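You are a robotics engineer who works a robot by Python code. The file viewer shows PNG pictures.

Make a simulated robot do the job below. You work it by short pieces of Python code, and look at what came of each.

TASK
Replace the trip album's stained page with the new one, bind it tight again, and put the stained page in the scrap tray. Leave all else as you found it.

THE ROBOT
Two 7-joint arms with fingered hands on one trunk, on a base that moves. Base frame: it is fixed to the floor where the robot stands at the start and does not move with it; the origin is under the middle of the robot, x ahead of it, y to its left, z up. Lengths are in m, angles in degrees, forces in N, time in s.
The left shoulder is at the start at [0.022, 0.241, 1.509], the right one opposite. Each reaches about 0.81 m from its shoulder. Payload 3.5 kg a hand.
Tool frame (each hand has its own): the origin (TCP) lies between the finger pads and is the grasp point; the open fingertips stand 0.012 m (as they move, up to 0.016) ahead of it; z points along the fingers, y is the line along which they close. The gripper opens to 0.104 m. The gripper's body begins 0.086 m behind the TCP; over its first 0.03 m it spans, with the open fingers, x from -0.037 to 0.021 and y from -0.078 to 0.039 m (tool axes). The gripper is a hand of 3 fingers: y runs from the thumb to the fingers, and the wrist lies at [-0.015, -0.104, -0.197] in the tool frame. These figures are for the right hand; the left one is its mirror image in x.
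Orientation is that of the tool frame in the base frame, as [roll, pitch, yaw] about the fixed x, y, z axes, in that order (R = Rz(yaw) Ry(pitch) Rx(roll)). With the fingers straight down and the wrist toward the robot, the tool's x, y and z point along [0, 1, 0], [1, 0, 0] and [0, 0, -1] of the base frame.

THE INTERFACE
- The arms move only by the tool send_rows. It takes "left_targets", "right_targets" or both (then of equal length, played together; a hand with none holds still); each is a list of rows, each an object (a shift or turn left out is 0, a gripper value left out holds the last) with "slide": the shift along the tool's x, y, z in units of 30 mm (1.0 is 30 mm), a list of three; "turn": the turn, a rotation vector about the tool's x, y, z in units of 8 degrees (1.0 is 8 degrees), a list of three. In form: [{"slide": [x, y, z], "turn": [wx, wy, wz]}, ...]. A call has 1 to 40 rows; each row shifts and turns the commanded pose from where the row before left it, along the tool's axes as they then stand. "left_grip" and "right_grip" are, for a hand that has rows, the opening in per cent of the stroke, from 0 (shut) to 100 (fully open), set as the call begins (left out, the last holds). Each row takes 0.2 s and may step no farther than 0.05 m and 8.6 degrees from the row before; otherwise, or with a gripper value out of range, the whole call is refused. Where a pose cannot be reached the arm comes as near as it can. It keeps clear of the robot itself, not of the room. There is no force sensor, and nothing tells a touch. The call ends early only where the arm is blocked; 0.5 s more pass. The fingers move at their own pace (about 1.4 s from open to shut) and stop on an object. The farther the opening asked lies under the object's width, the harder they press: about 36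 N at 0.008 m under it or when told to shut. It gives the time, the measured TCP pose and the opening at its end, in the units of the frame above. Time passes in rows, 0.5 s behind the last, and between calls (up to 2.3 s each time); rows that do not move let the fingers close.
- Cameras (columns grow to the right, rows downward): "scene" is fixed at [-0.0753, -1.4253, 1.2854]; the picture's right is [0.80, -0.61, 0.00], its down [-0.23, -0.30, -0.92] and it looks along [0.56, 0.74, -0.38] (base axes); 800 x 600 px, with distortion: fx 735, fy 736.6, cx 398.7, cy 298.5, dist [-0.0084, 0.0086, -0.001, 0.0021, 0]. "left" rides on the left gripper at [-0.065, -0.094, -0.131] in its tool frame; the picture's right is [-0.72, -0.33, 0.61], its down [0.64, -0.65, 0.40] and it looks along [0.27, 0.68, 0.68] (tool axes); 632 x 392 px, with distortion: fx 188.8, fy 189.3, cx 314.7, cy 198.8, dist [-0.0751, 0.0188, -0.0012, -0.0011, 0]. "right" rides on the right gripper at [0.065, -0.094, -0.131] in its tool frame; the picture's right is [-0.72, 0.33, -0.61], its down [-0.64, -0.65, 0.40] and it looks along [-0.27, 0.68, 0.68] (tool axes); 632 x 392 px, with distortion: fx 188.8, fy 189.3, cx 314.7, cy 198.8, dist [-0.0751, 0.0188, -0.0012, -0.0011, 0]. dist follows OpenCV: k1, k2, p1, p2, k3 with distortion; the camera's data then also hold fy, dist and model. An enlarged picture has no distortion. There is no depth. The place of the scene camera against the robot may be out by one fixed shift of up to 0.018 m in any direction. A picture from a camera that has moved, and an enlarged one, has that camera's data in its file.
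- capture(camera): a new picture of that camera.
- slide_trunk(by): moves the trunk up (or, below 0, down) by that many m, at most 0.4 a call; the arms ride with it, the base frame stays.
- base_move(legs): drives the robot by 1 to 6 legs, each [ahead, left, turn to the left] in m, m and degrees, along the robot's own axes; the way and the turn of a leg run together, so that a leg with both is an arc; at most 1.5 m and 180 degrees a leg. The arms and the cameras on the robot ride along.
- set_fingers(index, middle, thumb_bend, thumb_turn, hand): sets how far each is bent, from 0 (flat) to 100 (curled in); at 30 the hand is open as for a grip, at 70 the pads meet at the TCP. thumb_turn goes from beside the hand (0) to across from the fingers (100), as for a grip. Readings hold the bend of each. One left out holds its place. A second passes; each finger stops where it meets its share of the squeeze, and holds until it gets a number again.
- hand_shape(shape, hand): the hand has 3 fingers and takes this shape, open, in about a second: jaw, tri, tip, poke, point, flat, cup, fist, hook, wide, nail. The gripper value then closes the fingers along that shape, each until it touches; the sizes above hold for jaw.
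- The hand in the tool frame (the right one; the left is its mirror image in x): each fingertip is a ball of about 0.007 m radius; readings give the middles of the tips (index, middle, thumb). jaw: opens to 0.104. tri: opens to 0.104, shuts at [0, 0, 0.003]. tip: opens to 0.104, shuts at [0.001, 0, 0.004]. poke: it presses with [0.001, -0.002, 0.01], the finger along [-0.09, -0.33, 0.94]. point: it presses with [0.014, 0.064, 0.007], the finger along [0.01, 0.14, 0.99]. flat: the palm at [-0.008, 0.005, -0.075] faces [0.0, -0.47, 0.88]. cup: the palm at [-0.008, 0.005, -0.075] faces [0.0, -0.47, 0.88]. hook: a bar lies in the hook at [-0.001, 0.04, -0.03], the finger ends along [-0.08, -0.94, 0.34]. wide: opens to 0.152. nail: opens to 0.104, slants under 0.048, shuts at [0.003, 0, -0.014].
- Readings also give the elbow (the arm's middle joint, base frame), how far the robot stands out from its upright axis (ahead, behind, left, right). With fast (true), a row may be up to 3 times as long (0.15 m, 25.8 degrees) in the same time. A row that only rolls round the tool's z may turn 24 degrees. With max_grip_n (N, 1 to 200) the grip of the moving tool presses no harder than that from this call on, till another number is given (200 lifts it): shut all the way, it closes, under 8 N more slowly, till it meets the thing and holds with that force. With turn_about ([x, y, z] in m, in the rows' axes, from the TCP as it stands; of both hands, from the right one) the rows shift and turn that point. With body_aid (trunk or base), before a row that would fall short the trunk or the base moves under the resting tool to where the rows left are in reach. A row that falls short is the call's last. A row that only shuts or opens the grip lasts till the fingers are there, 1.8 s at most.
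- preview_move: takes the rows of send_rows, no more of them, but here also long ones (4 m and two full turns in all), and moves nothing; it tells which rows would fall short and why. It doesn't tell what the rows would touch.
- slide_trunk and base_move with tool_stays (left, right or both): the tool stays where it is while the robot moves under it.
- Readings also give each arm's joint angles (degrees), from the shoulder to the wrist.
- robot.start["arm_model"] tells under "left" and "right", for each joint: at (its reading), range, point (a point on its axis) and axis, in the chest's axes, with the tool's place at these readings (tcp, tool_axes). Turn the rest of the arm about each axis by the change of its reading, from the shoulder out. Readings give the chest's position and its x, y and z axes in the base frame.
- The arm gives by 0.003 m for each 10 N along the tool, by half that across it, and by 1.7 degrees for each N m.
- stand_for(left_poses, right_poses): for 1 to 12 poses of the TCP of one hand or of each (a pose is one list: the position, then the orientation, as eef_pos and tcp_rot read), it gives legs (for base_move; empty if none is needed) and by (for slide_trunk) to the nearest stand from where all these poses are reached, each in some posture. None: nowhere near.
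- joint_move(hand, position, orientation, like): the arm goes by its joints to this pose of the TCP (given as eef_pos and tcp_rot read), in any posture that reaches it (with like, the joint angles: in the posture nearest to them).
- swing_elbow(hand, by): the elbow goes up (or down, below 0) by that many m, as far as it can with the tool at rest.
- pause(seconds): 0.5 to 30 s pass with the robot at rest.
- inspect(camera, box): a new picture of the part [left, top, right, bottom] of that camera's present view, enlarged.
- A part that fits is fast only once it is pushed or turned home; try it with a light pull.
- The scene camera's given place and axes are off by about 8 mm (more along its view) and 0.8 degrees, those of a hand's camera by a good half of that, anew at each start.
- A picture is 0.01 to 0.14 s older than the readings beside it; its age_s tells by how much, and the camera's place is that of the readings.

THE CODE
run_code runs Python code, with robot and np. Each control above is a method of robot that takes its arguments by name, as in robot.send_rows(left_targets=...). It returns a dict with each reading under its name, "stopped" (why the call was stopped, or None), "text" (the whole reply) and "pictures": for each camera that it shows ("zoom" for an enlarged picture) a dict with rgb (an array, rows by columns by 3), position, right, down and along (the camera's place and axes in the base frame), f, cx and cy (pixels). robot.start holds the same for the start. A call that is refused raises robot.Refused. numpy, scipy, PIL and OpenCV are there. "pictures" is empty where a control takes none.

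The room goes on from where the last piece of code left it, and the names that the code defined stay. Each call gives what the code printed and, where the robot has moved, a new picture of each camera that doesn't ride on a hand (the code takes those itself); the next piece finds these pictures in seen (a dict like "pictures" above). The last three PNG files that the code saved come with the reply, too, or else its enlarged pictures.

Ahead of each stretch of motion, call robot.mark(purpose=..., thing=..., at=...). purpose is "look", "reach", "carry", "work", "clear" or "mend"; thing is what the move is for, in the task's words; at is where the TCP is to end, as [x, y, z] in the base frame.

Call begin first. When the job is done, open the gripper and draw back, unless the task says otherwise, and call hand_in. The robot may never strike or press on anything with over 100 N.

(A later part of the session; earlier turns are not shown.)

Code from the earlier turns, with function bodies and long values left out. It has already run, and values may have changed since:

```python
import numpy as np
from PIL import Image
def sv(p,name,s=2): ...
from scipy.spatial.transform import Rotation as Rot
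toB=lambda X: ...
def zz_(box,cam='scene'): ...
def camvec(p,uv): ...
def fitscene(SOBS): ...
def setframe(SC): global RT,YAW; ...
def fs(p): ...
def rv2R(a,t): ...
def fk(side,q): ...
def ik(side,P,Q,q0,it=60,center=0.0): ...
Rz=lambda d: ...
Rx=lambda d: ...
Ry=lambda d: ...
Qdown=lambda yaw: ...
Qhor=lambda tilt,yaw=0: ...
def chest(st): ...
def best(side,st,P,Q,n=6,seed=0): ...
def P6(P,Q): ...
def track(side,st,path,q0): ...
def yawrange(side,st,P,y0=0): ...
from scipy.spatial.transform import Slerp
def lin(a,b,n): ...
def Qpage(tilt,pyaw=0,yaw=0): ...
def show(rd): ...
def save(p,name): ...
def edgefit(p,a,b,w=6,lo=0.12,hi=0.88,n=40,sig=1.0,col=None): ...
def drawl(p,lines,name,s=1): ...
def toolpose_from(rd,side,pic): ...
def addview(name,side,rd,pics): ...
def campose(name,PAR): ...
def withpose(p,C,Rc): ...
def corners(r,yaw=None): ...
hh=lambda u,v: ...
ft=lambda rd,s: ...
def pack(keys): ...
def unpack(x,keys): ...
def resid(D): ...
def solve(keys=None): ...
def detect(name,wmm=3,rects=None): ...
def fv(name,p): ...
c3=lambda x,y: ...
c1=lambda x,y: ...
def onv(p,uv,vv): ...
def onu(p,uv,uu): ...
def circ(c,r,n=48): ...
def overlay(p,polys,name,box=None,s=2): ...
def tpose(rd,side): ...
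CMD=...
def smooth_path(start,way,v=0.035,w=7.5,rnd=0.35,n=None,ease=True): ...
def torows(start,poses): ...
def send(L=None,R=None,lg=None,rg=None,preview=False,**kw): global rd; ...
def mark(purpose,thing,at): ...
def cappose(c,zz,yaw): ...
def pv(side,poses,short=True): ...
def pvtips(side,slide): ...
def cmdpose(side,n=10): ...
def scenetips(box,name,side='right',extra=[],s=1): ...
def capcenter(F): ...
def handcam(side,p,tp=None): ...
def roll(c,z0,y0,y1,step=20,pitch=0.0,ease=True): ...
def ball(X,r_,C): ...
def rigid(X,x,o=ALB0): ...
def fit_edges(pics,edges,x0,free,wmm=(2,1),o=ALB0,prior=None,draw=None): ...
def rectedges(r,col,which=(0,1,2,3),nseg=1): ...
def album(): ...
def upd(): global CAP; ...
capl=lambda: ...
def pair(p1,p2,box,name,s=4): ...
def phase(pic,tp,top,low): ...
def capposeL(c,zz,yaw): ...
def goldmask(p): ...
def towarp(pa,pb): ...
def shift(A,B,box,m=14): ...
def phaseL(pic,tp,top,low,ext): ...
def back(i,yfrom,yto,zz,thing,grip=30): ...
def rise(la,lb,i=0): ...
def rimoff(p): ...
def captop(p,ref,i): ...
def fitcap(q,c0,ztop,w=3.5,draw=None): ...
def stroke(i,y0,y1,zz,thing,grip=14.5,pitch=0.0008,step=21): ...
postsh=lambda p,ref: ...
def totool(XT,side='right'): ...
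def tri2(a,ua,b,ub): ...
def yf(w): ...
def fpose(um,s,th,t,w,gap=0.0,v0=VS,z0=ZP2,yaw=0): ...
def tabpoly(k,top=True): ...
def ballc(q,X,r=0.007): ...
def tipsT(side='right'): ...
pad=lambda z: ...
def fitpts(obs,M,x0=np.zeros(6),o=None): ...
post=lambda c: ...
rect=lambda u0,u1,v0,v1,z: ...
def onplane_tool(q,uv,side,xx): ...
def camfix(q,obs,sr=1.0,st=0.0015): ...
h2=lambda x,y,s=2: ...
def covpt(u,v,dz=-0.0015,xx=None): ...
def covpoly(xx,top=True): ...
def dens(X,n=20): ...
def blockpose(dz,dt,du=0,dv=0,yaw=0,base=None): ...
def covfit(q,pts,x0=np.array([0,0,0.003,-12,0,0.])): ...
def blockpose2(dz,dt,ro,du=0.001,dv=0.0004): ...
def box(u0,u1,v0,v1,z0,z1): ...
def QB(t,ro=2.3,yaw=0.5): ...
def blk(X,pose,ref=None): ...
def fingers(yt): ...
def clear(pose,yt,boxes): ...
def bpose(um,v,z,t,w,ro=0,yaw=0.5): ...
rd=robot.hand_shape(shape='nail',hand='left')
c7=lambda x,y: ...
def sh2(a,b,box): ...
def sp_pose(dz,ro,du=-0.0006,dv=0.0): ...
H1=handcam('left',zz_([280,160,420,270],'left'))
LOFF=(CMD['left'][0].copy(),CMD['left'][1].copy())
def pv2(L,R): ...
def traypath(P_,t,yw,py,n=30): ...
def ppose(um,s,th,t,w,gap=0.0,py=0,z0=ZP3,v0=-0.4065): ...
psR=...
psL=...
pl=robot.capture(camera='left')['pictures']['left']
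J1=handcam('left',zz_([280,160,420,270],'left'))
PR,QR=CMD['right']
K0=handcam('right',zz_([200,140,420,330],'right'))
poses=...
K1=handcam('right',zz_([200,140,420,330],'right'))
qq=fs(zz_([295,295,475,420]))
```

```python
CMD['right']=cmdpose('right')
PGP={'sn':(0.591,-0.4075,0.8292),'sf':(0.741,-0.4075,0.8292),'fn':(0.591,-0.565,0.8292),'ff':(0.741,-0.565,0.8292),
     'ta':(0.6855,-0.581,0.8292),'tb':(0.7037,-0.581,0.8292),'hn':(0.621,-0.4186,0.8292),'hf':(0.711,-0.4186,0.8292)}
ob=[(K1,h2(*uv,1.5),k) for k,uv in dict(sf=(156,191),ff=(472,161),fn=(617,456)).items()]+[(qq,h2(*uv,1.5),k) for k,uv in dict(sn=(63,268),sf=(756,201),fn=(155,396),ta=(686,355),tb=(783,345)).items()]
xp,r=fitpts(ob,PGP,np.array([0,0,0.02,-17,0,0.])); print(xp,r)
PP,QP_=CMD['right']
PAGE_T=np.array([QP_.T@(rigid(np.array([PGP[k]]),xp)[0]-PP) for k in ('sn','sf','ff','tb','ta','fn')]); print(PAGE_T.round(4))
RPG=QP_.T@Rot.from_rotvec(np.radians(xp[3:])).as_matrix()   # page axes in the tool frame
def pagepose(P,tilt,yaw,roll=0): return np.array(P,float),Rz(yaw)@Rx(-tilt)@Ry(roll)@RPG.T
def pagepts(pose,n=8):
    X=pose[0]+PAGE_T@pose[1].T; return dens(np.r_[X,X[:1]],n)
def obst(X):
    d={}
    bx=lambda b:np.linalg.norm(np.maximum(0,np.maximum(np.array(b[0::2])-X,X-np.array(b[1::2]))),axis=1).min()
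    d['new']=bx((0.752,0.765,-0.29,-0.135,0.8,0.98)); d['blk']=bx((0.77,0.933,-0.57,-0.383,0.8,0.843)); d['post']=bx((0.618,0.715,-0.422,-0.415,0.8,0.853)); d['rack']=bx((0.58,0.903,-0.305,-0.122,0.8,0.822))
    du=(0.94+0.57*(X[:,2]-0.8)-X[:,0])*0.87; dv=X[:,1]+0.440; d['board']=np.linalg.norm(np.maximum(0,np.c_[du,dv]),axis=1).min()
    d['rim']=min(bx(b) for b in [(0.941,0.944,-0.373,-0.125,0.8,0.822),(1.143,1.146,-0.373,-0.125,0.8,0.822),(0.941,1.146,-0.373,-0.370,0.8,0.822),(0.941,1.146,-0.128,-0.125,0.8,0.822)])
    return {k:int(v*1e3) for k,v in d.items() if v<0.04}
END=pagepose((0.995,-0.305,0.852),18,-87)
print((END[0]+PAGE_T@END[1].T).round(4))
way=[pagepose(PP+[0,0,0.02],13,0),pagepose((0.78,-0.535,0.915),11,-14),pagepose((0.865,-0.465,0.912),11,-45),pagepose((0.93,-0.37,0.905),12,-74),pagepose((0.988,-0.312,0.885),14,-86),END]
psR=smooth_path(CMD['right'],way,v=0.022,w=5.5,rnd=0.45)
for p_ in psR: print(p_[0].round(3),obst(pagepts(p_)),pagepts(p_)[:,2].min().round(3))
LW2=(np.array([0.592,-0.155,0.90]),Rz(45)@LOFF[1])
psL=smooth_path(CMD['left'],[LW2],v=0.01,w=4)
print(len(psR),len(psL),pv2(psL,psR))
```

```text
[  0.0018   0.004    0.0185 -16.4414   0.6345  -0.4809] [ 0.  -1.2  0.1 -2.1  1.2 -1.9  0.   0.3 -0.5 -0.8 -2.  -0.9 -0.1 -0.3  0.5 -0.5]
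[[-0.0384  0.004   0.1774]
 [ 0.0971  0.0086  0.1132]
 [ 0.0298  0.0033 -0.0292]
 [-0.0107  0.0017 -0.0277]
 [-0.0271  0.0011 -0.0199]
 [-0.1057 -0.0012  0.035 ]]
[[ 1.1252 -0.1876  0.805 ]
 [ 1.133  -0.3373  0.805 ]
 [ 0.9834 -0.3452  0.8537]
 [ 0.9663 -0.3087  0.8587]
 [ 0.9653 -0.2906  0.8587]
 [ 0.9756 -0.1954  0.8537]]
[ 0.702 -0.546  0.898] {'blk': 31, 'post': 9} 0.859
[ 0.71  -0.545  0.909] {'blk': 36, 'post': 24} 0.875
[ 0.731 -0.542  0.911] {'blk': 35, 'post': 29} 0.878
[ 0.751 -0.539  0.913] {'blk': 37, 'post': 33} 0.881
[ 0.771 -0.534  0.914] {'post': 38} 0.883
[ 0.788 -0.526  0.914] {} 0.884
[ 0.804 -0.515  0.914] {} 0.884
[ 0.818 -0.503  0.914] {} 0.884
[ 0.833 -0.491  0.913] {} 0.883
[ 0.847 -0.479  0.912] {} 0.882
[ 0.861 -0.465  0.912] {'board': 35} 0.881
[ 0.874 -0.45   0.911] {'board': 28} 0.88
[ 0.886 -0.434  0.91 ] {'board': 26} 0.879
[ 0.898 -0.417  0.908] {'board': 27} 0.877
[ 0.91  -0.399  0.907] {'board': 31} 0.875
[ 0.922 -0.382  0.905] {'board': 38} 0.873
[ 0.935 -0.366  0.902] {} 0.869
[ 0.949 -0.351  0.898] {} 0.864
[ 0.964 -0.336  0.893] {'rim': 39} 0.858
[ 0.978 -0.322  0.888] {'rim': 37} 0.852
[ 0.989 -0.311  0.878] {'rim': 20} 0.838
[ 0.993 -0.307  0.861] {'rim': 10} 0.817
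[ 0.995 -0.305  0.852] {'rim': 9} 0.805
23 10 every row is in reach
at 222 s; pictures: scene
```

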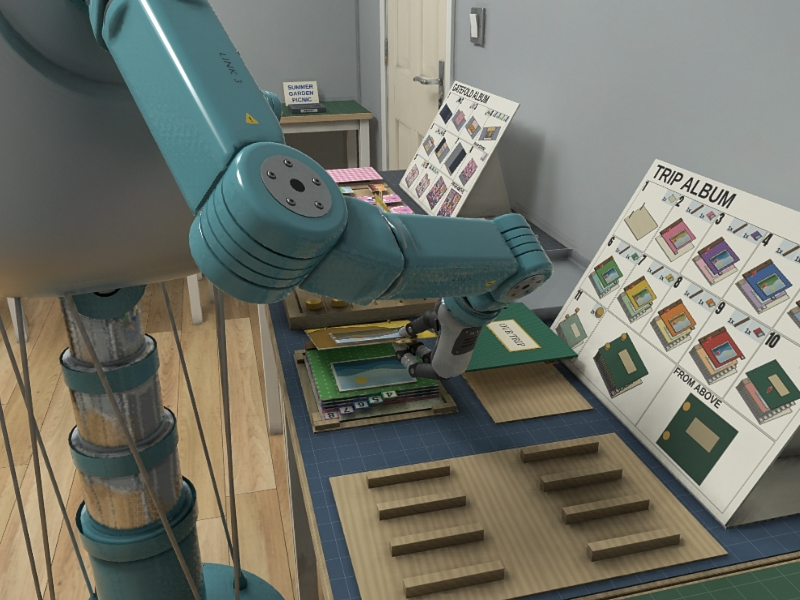

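```python
TRAY={'rimN':(0.941,0.944,-0.373,-0.125,0.8,0.822),'rimR':(0.941,1.146,-0.373,-0.370,0.8,0.822),'rack':(0.58,0.903,-0.305,-0.122,0.8,0.822),'blk':(0.77,0.933,-0.57,-0.383,0.8,0.843),'floor':(0.941,1.146,-0.373,-0.125,0.8,0.803)}
END=pagepose((0.998,-0.303,0.859),22,-88)
print((END[0]+PAGE_T@END[1].T).round(4),clear(END,0.007,TRAY),clear(END,0.016,TRAY))
way=[pagepose(PP+[0,0,0.022],13,0),pagepose((0.78,-0.535,0.915),11,-14),pagepose((0.865,-0.465,0.912),11,-45),pagepose((0.93,-0.37,0.905),12,-74),pagepose((0.988,-0.312,0.888),15,-87),(END[0]+[0,0,0.012],END[1])]
psR=smooth_path(CMD['right'],way,v=0.021,w=5.5,rnd=0.45)
psR=[pagepose(PP+[0,0,0.003],15.8,-0.4,0.5)]+psR
print([ (p_[0].round(3),obst(pagepts(p_)),clear(p_,0.007,TRAY)) for p_ in psR[:3]+psR[-4:]])
print(pv2(psL,psR))
mark('carry','stained page',END[0])
send(L=psL,R=psR)
CMD['left']=cmdpose('left'); CMD['right']=cmdpose('right')
pr=handcam('right',robot.capture(camera='right')['pictures']['right']); overlay(pr,[dens(rect(0.941,1.146,-0.373,-0.125,0.822))],'a.png',s=2)
pl=robot.capture(camera='left')['pictures']['left']; sv(pl,'b.png',2)
J2=handcam('left',zz_([280,160,420,270],'left')); sv(J2,'c.png',1.5)
```

```text
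[[ 1.1266 -0.188   0.8027]
 [ 1.1318 -0.3379  0.8027]
 [ 0.9859 -0.343   0.8617]
 [ 0.9698 -0.3062  0.8676]
 [ 0.9691 -0.288   0.8676]
 [ 0.9807 -0.1931  0.8617]] {'rimN': np.float64(6.5)} {'rimN': np.float64(1.3)}
[(array([ 0.702, -0.546,  0.892]), {'blk': 28, 'post': 7}, {}), (array([ 0.702, -0.546,  0.898]), {'blk': 31, 'post': 9}, {}), (array([ 0.708, -0.545,  0.911]), {'blk': 38, 'post': 24}, {}), (array([ 0.974, -0.326,  0.892]), {'rim': 37}, {}), (array([ 0.987, -0.313,  0.887]), {'rim': 28}, {}), (array([ 0.995, -0.306,  0.877]), {'rim': 12}, {}), (array([ 0.998, -0.303,  0.871]), {'rim': 11}, {})]
every row is in reach
left t 227.5 at [ 0.5924 -0.1556  0.9   ] err mm [ 0.4 -0.6  0. ] deg [ 0.2 -0.  -0. ] w 0.0163 q [49.4, 52.1, -83.9, 119.3, 51.8, -45.7, 7.2]
right t 227.5 at [ 0.9971 -0.3015  0.871 ] err mm [-0.9  1.5  0. ] deg [ 0.3 -0.3  0.3] w 0.0 q [38.5, -9.4, 3.5, 48.6, 1.1, -50.4, 173.4]
at 228 s; pictures: scene, a.png, b.png, c.png
```

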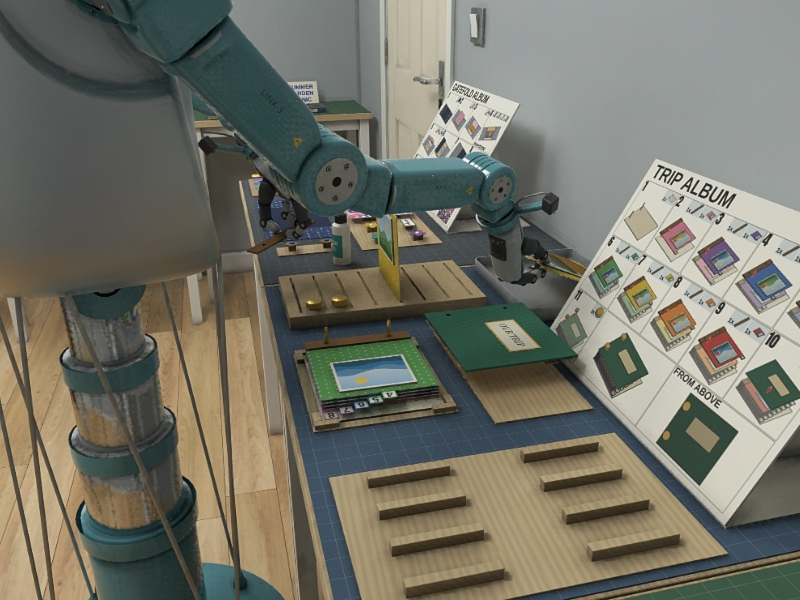

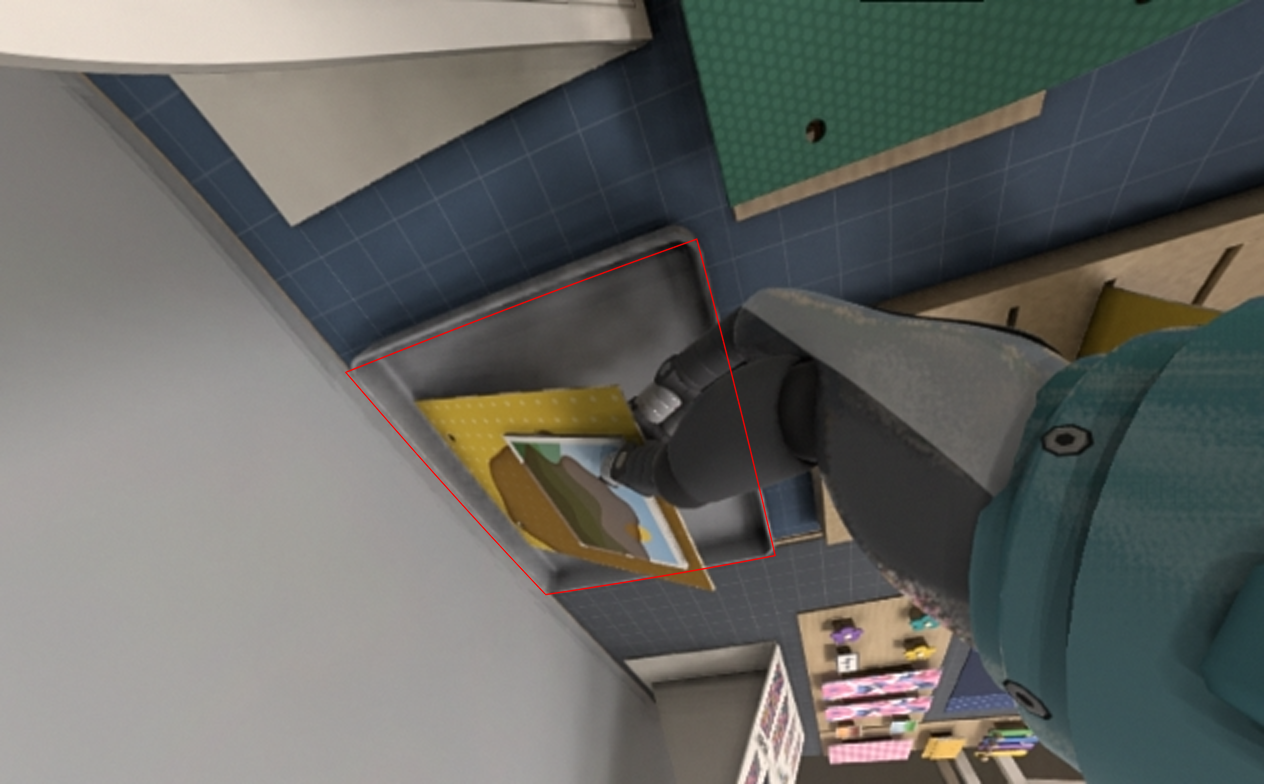

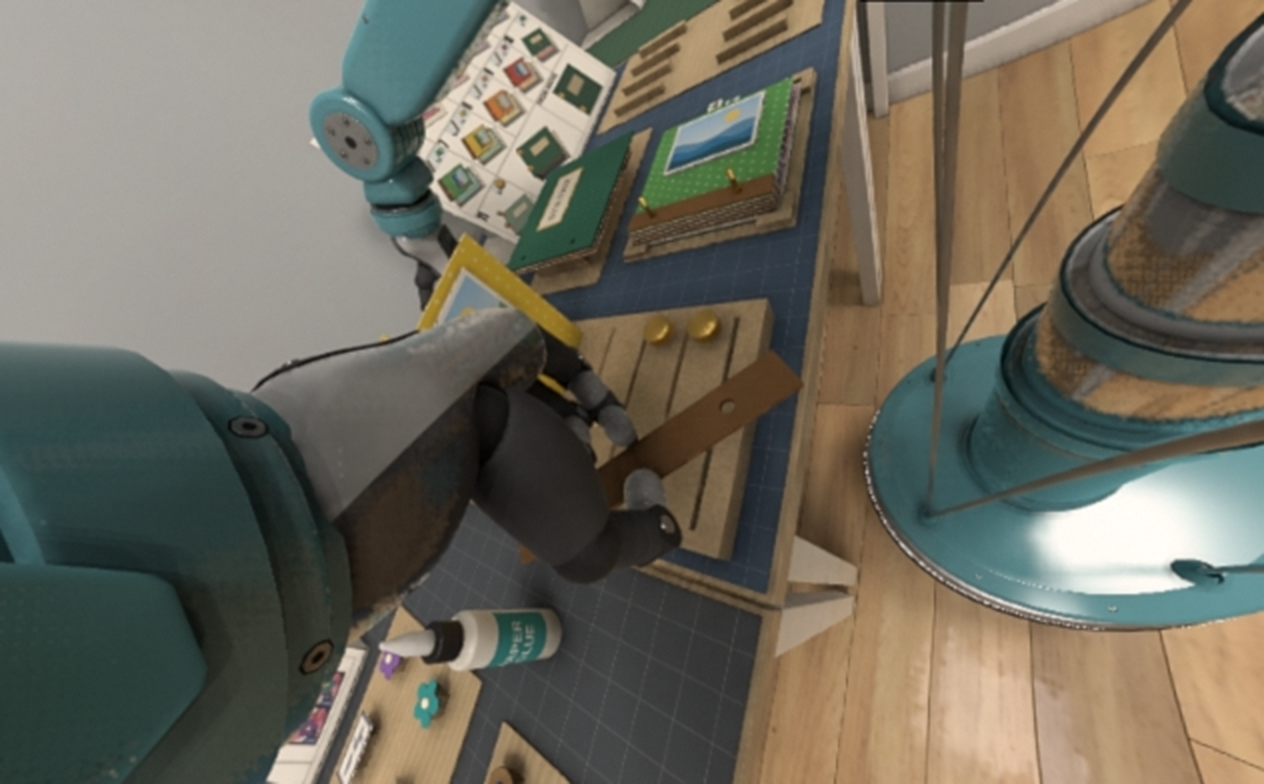

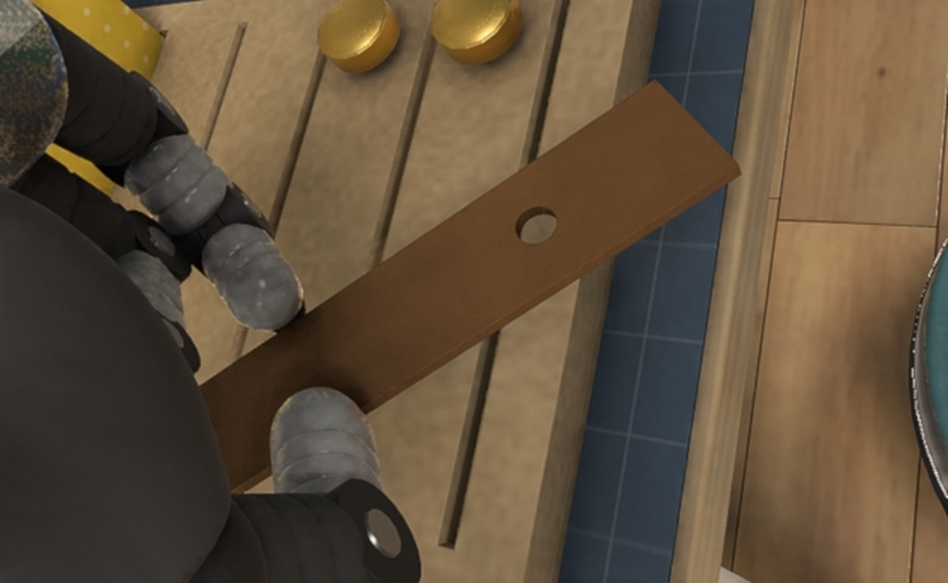

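```python
zr=handcam('right',zz_([160,150,330,310],'right'))
P,Q=CMD['right']; pg=np.array([toB(x_) for x_ in pagepts(CMD['right'])])
overlay(zr,[dens(rect(0.941,1.146,-0.373,-0.125,0.822)),dens(rect(0.944,1.143,-0.37,-0.128,0.803)),pg],'a.png',s=2)
print(rd["right joints allow a turn about the tool's z of"]); print([ (j.get('range')) for j in robot.start['arm_model']['right']['joints']] if 'joints' in robot.start['arm_model']['right'] else robot.start['arm_model']['right'].keys())
```

```text
[70.0, -30.0]
dict_keys(['at', 'range', 'point', 'axis', 'slides', 'tcp', 'tool_axes'])
at 228 s; pictures: a.png
```

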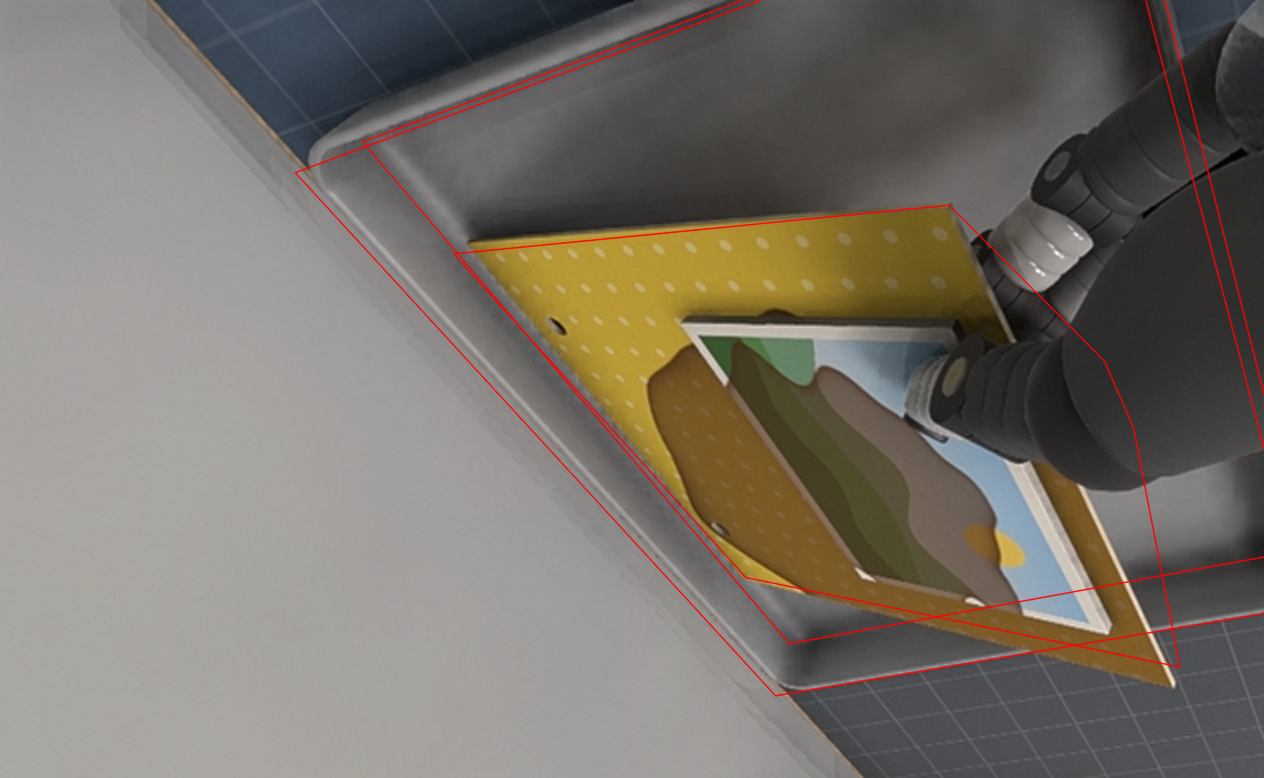

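```python
print(robot.start['arm_model']['right']['range'])
P,Q=CMD['right']
down=[(P+[0,0,-0.004],Q),(P+[0,0,-0.008],Q),(P+[0,0,-0.0105],Q)]
e=Q[:,2]; hd=np.degrees(np.arctan2(e[1],e[0]))-90; print('heading',hd,'tilt',np.degrees(np.arcsin(-e[2])),'mid tip',down[-1][0]+Q@np.array([-0.011,0.007,0.004]))
def tp(B,t,yaw,w=0.031):
    Q=Qhor(t,yaw); return np.array(B)-Q@np.array([-0.011,yf(w),0.004]),Q
rel=[tp((0.9935,-0.291,0.842),25,-63),tp((0.991,-0.292,0.836),32,-62),tp((0.988,-0.295,0.830),39,-61),tp((0.984,-0.301,0.826),44,-60),tp((0.977,-0.311,0.825),46,-60),tp((0.968,-0.322,0.827),47,-60),tp((0.962,-0.326,0.842),48,-61),tp((0.952,-0.326,0.870),50,-63)]
for p_ in rel: print(p_[0].round(3),clear(p_,0.0225,TRAY))
print(pv('right',down+rel))
```

```text
[[-66.0, 170.0], [-23.0, 147.0], [-147.0, 147.0], [2.0, 144.0], [-164.0, 164.0], [-115.0, 115.0], [-172.0, 172.0]]
heading -61.12343679322203 tilt 18.726160340888814 mid tip [ 0.994  -0.2917  0.8542]
[ 1.004 -0.298  0.864] {'rimN': np.float64(7.4)}
[ 1.004 -0.298  0.857] {'rimN': np.float64(5.8)}
[ 1.003 -0.299  0.85 ] {'rimN': np.float64(4.4)}
[ 1.001 -0.304  0.845] {'rimN': np.float64(3.3)}
[ 0.994 -0.314  0.844] {'rimN': np.float64(1.1)}
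[ 0.985 -0.325  0.845] {'rimN': np.float64(-0.0)}
[ 0.98  -0.329  0.86 ] {}
[ 0.97  -0.329  0.888] {}
right hand would fall short: row 6, 7, 8, 9, 10 (row 6: joint 7 at its end (1 is at the shoulder); short by 0.009 m and 9.0 degrees; another posture of the arm reaches the last pose; with body_aid the robot looks for a place from which the rows are in reach)
at 228 s; pictures: scene
```

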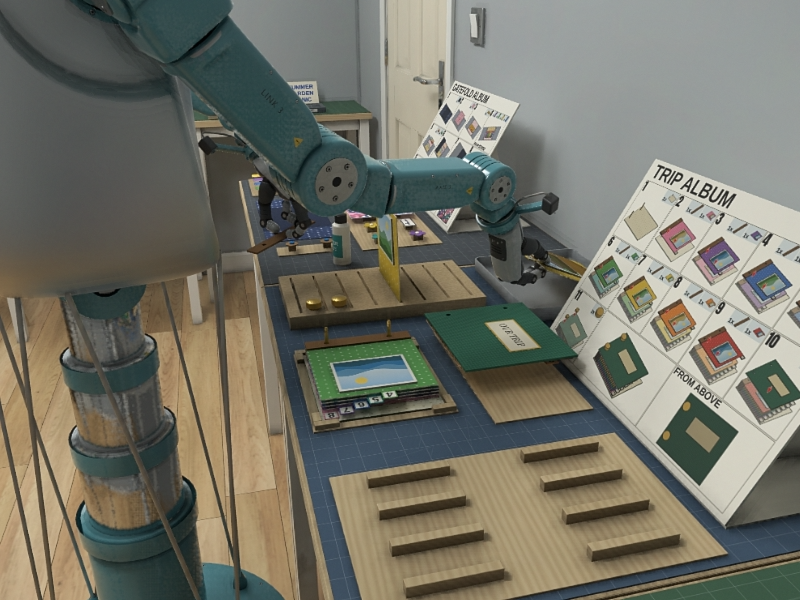

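```python
for tm,y1 in [(46,-48),(42,-50),(42,-45),(38,-50),(38,-45)]:
    f=lambda a:25+(tm-25)*a; g=lambda a:-60+(y1+60)*a
    dz=(46-tm)*0.0006
    rel=[tp((0.9935,-0.291,0.842),25,-59.5),tp((0.991,-0.292,0.836+dz*.3),f(.35),g(.35)),tp((0.988,-0.295,0.830+dz*.7),f(.7),g(.7)),tp((0.984,-0.301,0.8265+dz),f(.92),g(.92)),tp((0.977,-0.312,0.826+dz),f(1),g(1)),tp((0.969,-0.323,0.829+dz),f(1),g(1)),tp((0.963,-0.327,0.845+dz),f(1),g(1)),tp((0.952,-0.328,0.872),f(1),g(1))]
    print(tm,y1,[float(clear(p_,0.0225,TRAY).get('rimN',12)) for p_ in rel],pv('right',down+rel))
```

```text
46 -48 [8.2, 7.3, 6.7, 5.8, 3.8, 3.1, 12.0, 12.0] right hand would fall short: row 6, 7, 8, 9, 10 (row 6: joint 7 at its end (1 is at the shoulder); short by 0.009 m and 10.0 degrees; another posture of the arm reaches the last pose; with body_aid the robot looks for a place from which the rows are in reach)
42 -50 [8.2, 6.8, 5.8, 4.8, 3.2, 3.2, 12.0, 12.0] right hand would fall short: row 6, 7, 8, 9 (row 6: joint 7 at its end (1 is at the shoulder); short by 0.007 m and 7.0 degrees; another posture of the arm reaches the last pose; with body_aid the robot looks for a place from which the rows are in reach)
42 -45 [8.2, 7.3, 6.8, 5.9, 4.0, 3.9, 12.0, 12.0] right hand would fall short: row 6, 7, 8, 9 (row 6: the arm is stretched; short by 0.007 m and 8.0 degrees; another posture of the arm reaches the last pose; with body_aid the robot looks for a place from which the rows are in reach)
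38 -50 [8.2, 6.5, 5.3, 4.3, 2.8, 3.7, 12.0, 12.0] right hand would fall short: row 6, 7, 8 (row 6: the arm is stretched; short by 0.003 m and 4.0 degrees; another posture of the arm reaches the last pose; with body_aid the robot looks for a place from which the rows are in reach)
38 -45 [8.2, 7.0, 6.3, 5.3, 3.5, 4.1, 12.0, 12.0] right hand would fall short: row 6, 7, 8 (row 6: the arm is stretched; short by 0.004 m and 4.0 degrees; another posture of the arm reaches the last pose; with body_aid the robot looks for a place from which the rows are in reach)
at 228 s; pictures: scene
```

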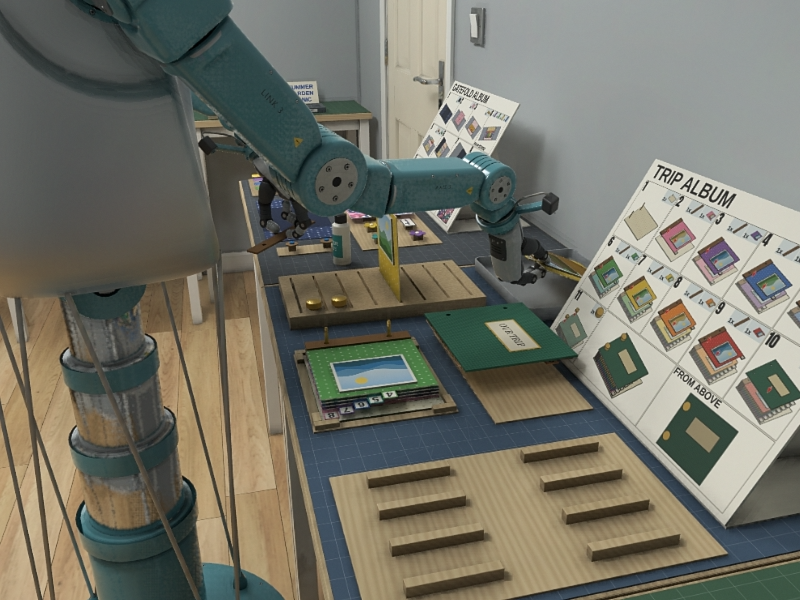

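```python
rel=[tp((0.9935,-0.291,0.843),24,-59),tp((0.991,-0.293,0.838),28,-56),tp((0.987,-0.299,0.835),31,-53),tp((0.980,-0.310,0.835),33,-52),tp((0.971,-0.321,0.838),35,-52),tp((0.963,-0.327,0.852),37,-52),tp((0.952,-0.331,0.875),39,-53)]
print([float(clear(p_,0.0225,TRAY).get('rimN',12)) for p_ in rel],pv('right',down+rel))
qs=fs(zz_([350,170,430,310])); ql=handcam('left',zz_([190,105,310,200],'left'))
NP=np.array([[0.762,-0.288,0.804],[0.7556,-0.288,0.962],[0.7556,-0.137,0.962],[0.762,-0.137,0.804]])
overlay(qs,[np.array([toB(x_) for x_ in NP])],'a.png',s=1.5); overlay(ql,[dens(np.array([toB(x_) for x_ in NP]))],'b.png',s=2)
def Qpick(a,lean=0): return Ry(-lean)@Rx(a)@Qdown(0)
print(Qpick(35)[:,2])
for a in (0,20,30,40,50):
    G=np.array([0.7565,-0.195,0.944]); Qg=Qpick(a)
    way=[(np.array([0.90,-0.335,0.96]),Qhor(55,-60)),(G-Qg[:,2]*0.075+[0.02,0,0],Qg),(G-Qg[:,2]*0.04,Qg),(G,Qg),(G+[0,0,0.03],Qg)]
    ps=smooth_path(rel[-1],way,n=26)
    print(a,pv('right',down[-1:]+rel+ps))
```

```text
[8.6, 6.2, 4.1, 3.9, 6.5, 12.0, 12.0] every row is in reach
[ 0.      0.5736 -0.8192]
0 every row is in reach
20 every row is in reach
30 every row is in reach
40 every row is in reach
50 every row is in reach
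at 228 s; pictures: scene, a.png, b.png
```

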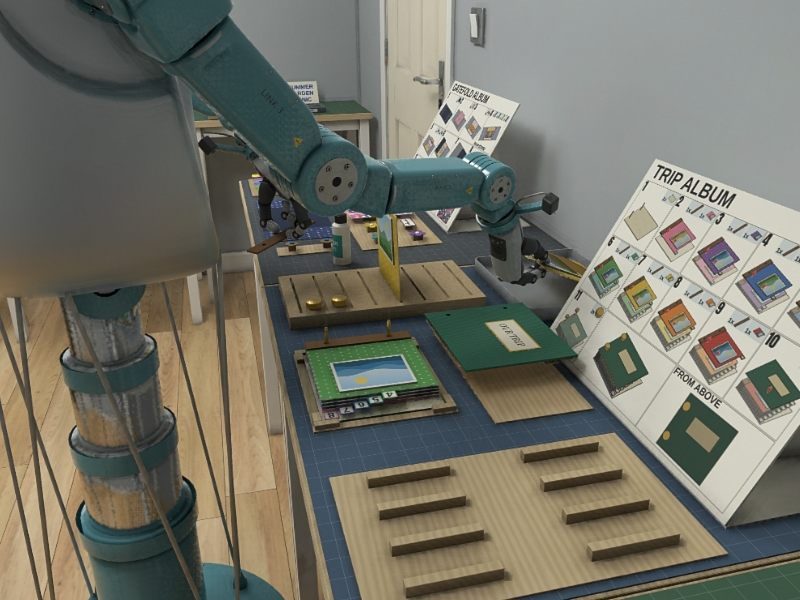

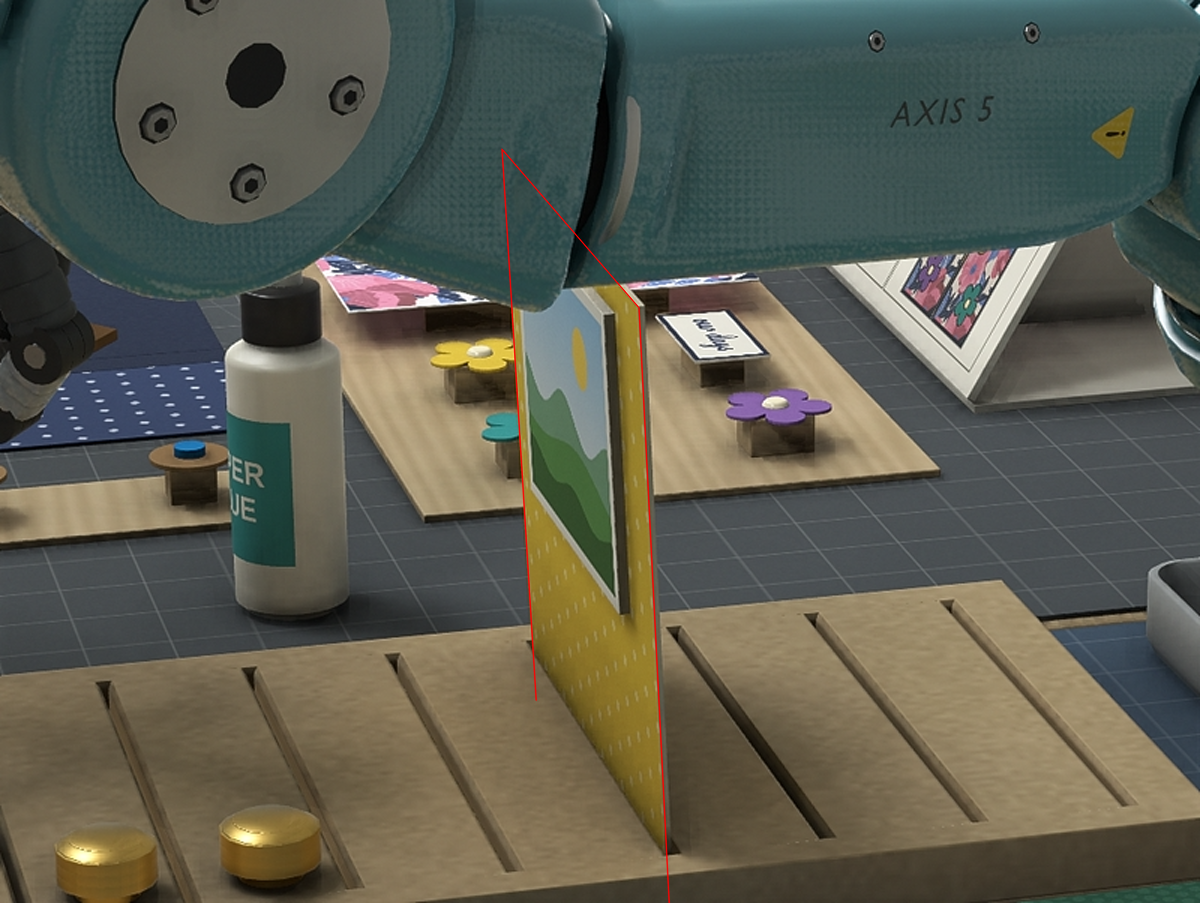

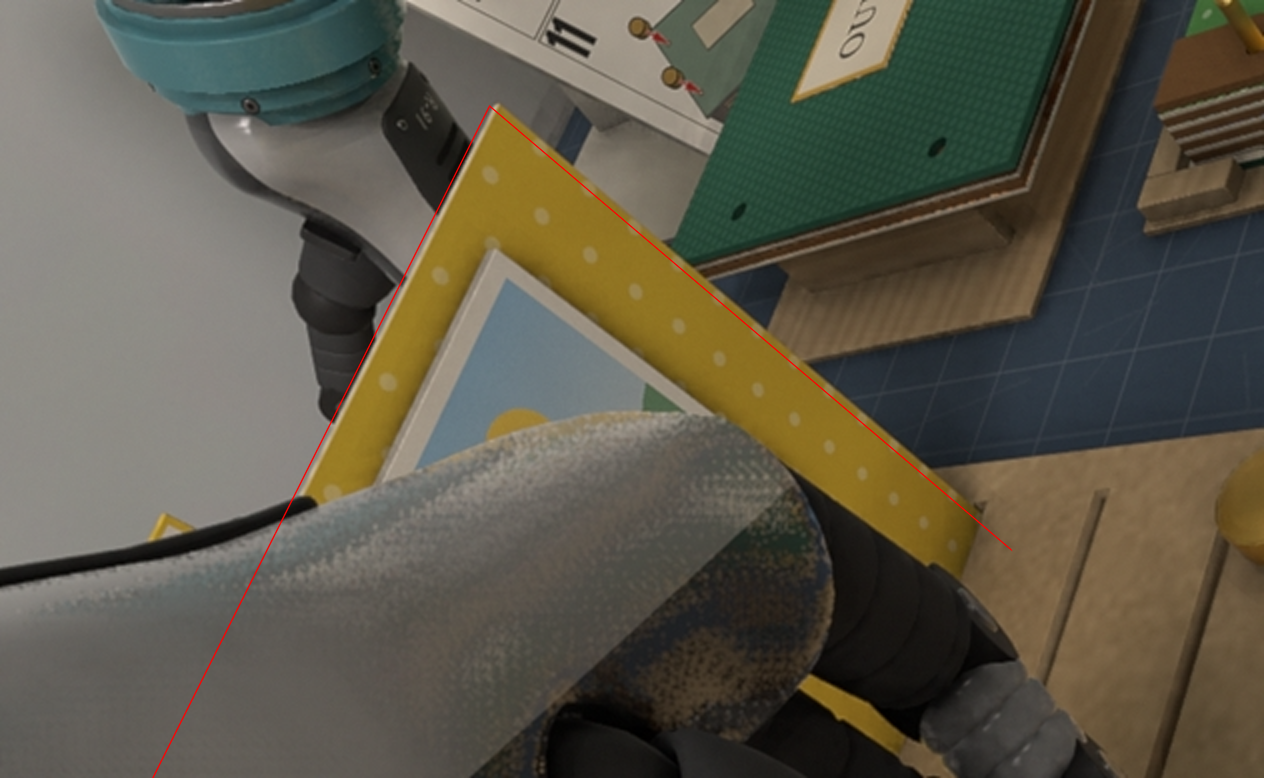

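```python
mark('carry','stained page',down[-1][0])
send(R=down)
G=np.array([0.7555,-0.181,0.946]); Qg=Qdown(0)
way=[(np.array([0.91,-0.325,0.965]),Qhor(52,-62)),(np.array([0.805,-0.25,1.012]),Qhor(76,-80)),(G+[0.001,-0.003,0.055],Qg),(G+[0,0,0.036],Qg)]
ps=smooth_path(rel[-1],way,v=0.026,w=6,rnd=0.45)
print(len(ps),pv('right',rel+ps))
mark('clear','stained page',rel[-1][0])
send(R=[down[-1]]+rel,rg=30)
pr=handcam('right',robot.capture(camera='right')['pictures']['right']); sv(pr,'a.png',2)
```

```text
right t 228.5 at [ 0.9976 -0.3034  0.8619] err mm [-0.3 -0.4  1.2] deg [ 0.2 -0.2  0.2] w 0.0 q [38.9, -9.1, 3.7, 45.8, 1.3, -48.0, 173.0]
Traceback (most recent call last):
  File "code134", line 6, in <module>
    print(len(ps),pv('right',rel+ps))
                  ~~^^^^^^^^^^^^^^^^
  File "code25", line 4, in pv
    r=robot.preview_move(**{side+'_targets':torows(CMD[side],poses)}); t=r['text'].split('\n')[0]; return t[:260]
Refused: the rows must be a list of 1 to 40 entries
at 228 s; pictures: scene
```

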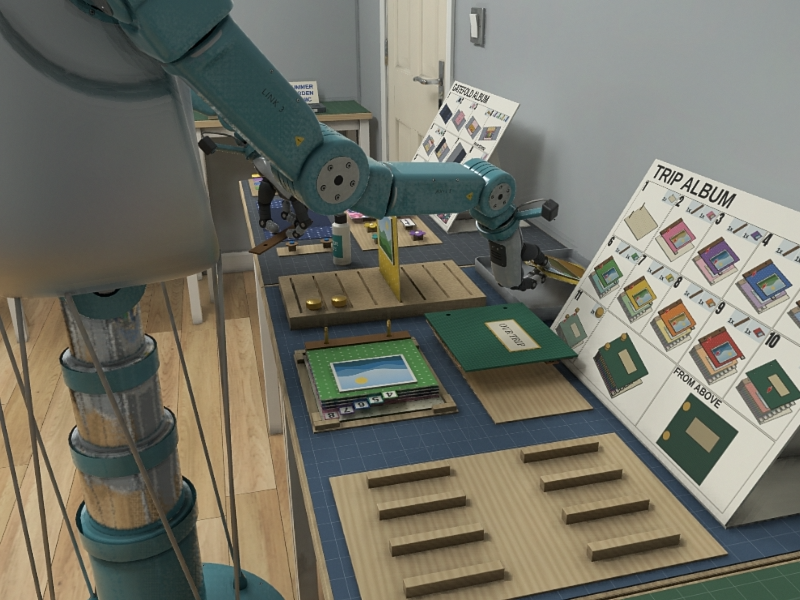

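```python
way=[(np.array([0.915,-0.325,0.955]),Qhor(56,-32)),(np.array([0.835,-0.275,1.012]),Rx(8)@Qdown(-72)),(np.array([0.772,-0.20,1.016]),Qdown(-18)),(G+[0.0005,-0.001,0.05],Qg)]
ps=smooth_path(rel[-1],way,v=0.026,w=7.6,rnd=0.45)
print(len(ps),pv('right',rel+ps))
mark('clear','stained page',rel[-1][0])
send(R=[down[-1]]+rel,rg=30)
pr=handcam('right',robot.capture(camera='right')['pictures']['right']); sv(pr,'a.png',2)
```

```text
22 every row is in reach
Traceback (most recent call last):
  File "code135", line 5, in <module>
    send(R=[down[-1]]+rel,rg=30)
    ~~~~^^^^^^^^^^^^^^^^^^^^^^^^
  File "code24", line 53, in send
    rd=robot.send_rows(**a,**kw)
Refused: row 2 steps farther than a row can; nothing moved
at 228 s; pictures: scene
```

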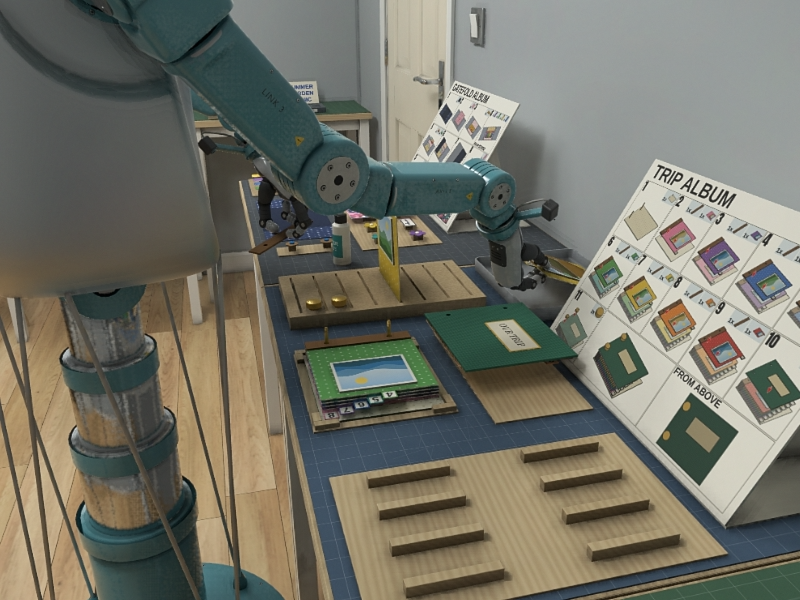

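```python
def split(start,ps,mx=8.2,md=0.045):
    out=[];a=start
    for b in ps:
        k=int(max(np.ceil(np.degrees(Rot.from_matrix(a[1].T@b[1]).magnitude())/mx),np.ceil(np.linalg.norm(b[0]-a[0])/md),1))
        sl=Slerp([0,1],Rot.from_matrix([a[1],b[1]]))
        out+=[(a[0]+(b[0]-a[0])*(i+1)/k,sl((i+1)/k).as_matrix()) for i in range(k)]; a=b
    return out
w=0.021
rel=[tp((0.9935,-0.291,0.8465),24,-59,w),tp((0.991,-0.293,0.8405),28,-56,w),tp((0.987,-0.299,0.837),31,-53,w),tp((0.980,-0.310,0.8365),33,-52,w),tp((0.971,-0.321,0.839),35,-52,w),tp((0.963,-0.327,0.852),37,-52,w),tp((0.952,-0.331,0.875),39,-51,w)]
rel=split(CMD['right'],rel)
print([float(clear(p_,0.0175,TRAY).get('rimN',12)) for p_ in [CMD['right']]+rel],pv('right',rel))
send(R=rel,rg=20)
pr=handcam('right',robot.capture(camera='right')['pictures']['right']); sv(pr,'a.png',2)
```

```text
[1.8, 5.4, 9.4, 6.1, 3.6, 3.1, 6.0, 12.0, 12.0] every row is in reach
right t 230.6 at [ 0.9649 -0.333   0.8902] err mm [-0.1  1.6 -0.9] deg [0.1 0.2 0.3] w 0.0212 q [43.2, -1.1, -12.3, 54.2, 9.6, -80.0, 170.0]
at 231 s; pictures: scene, a.png
```

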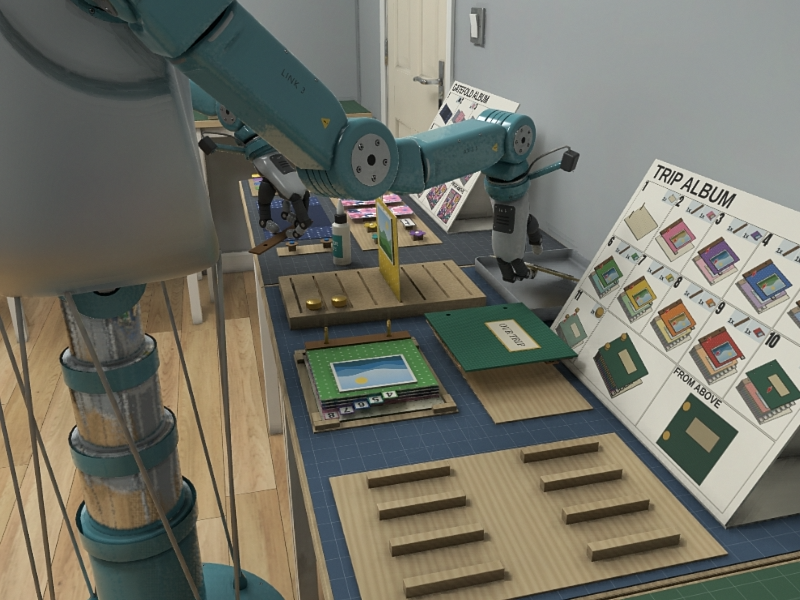

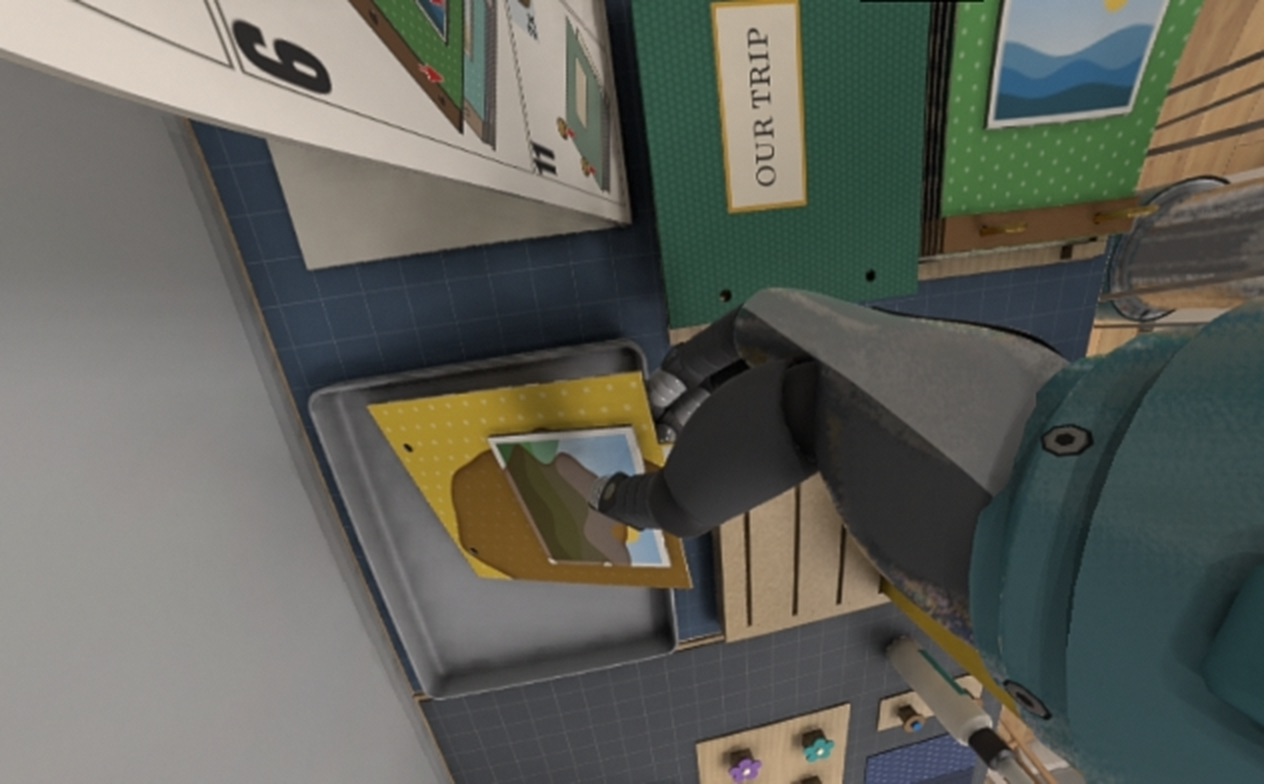

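```python
CMD['right']=cmdpose('right')
zr=handcam('right',zz_([170,160,370,320],'right')); sv(zr,'a.png',2)
qq=fs(zz_([470,225,600,325])); overlay(qq,[ballc(qq,x_) for x_ in tipsT()],'b.png',s=1.5); print(tipsT())
```

```text
[[ 0.9629 -0.3441  0.8749]
 [ 0.9522 -0.3304  0.8766]
 [ 0.9755 -0.3254  0.9033]]
at 231 s; pictures: scene, a.png, b.png
```

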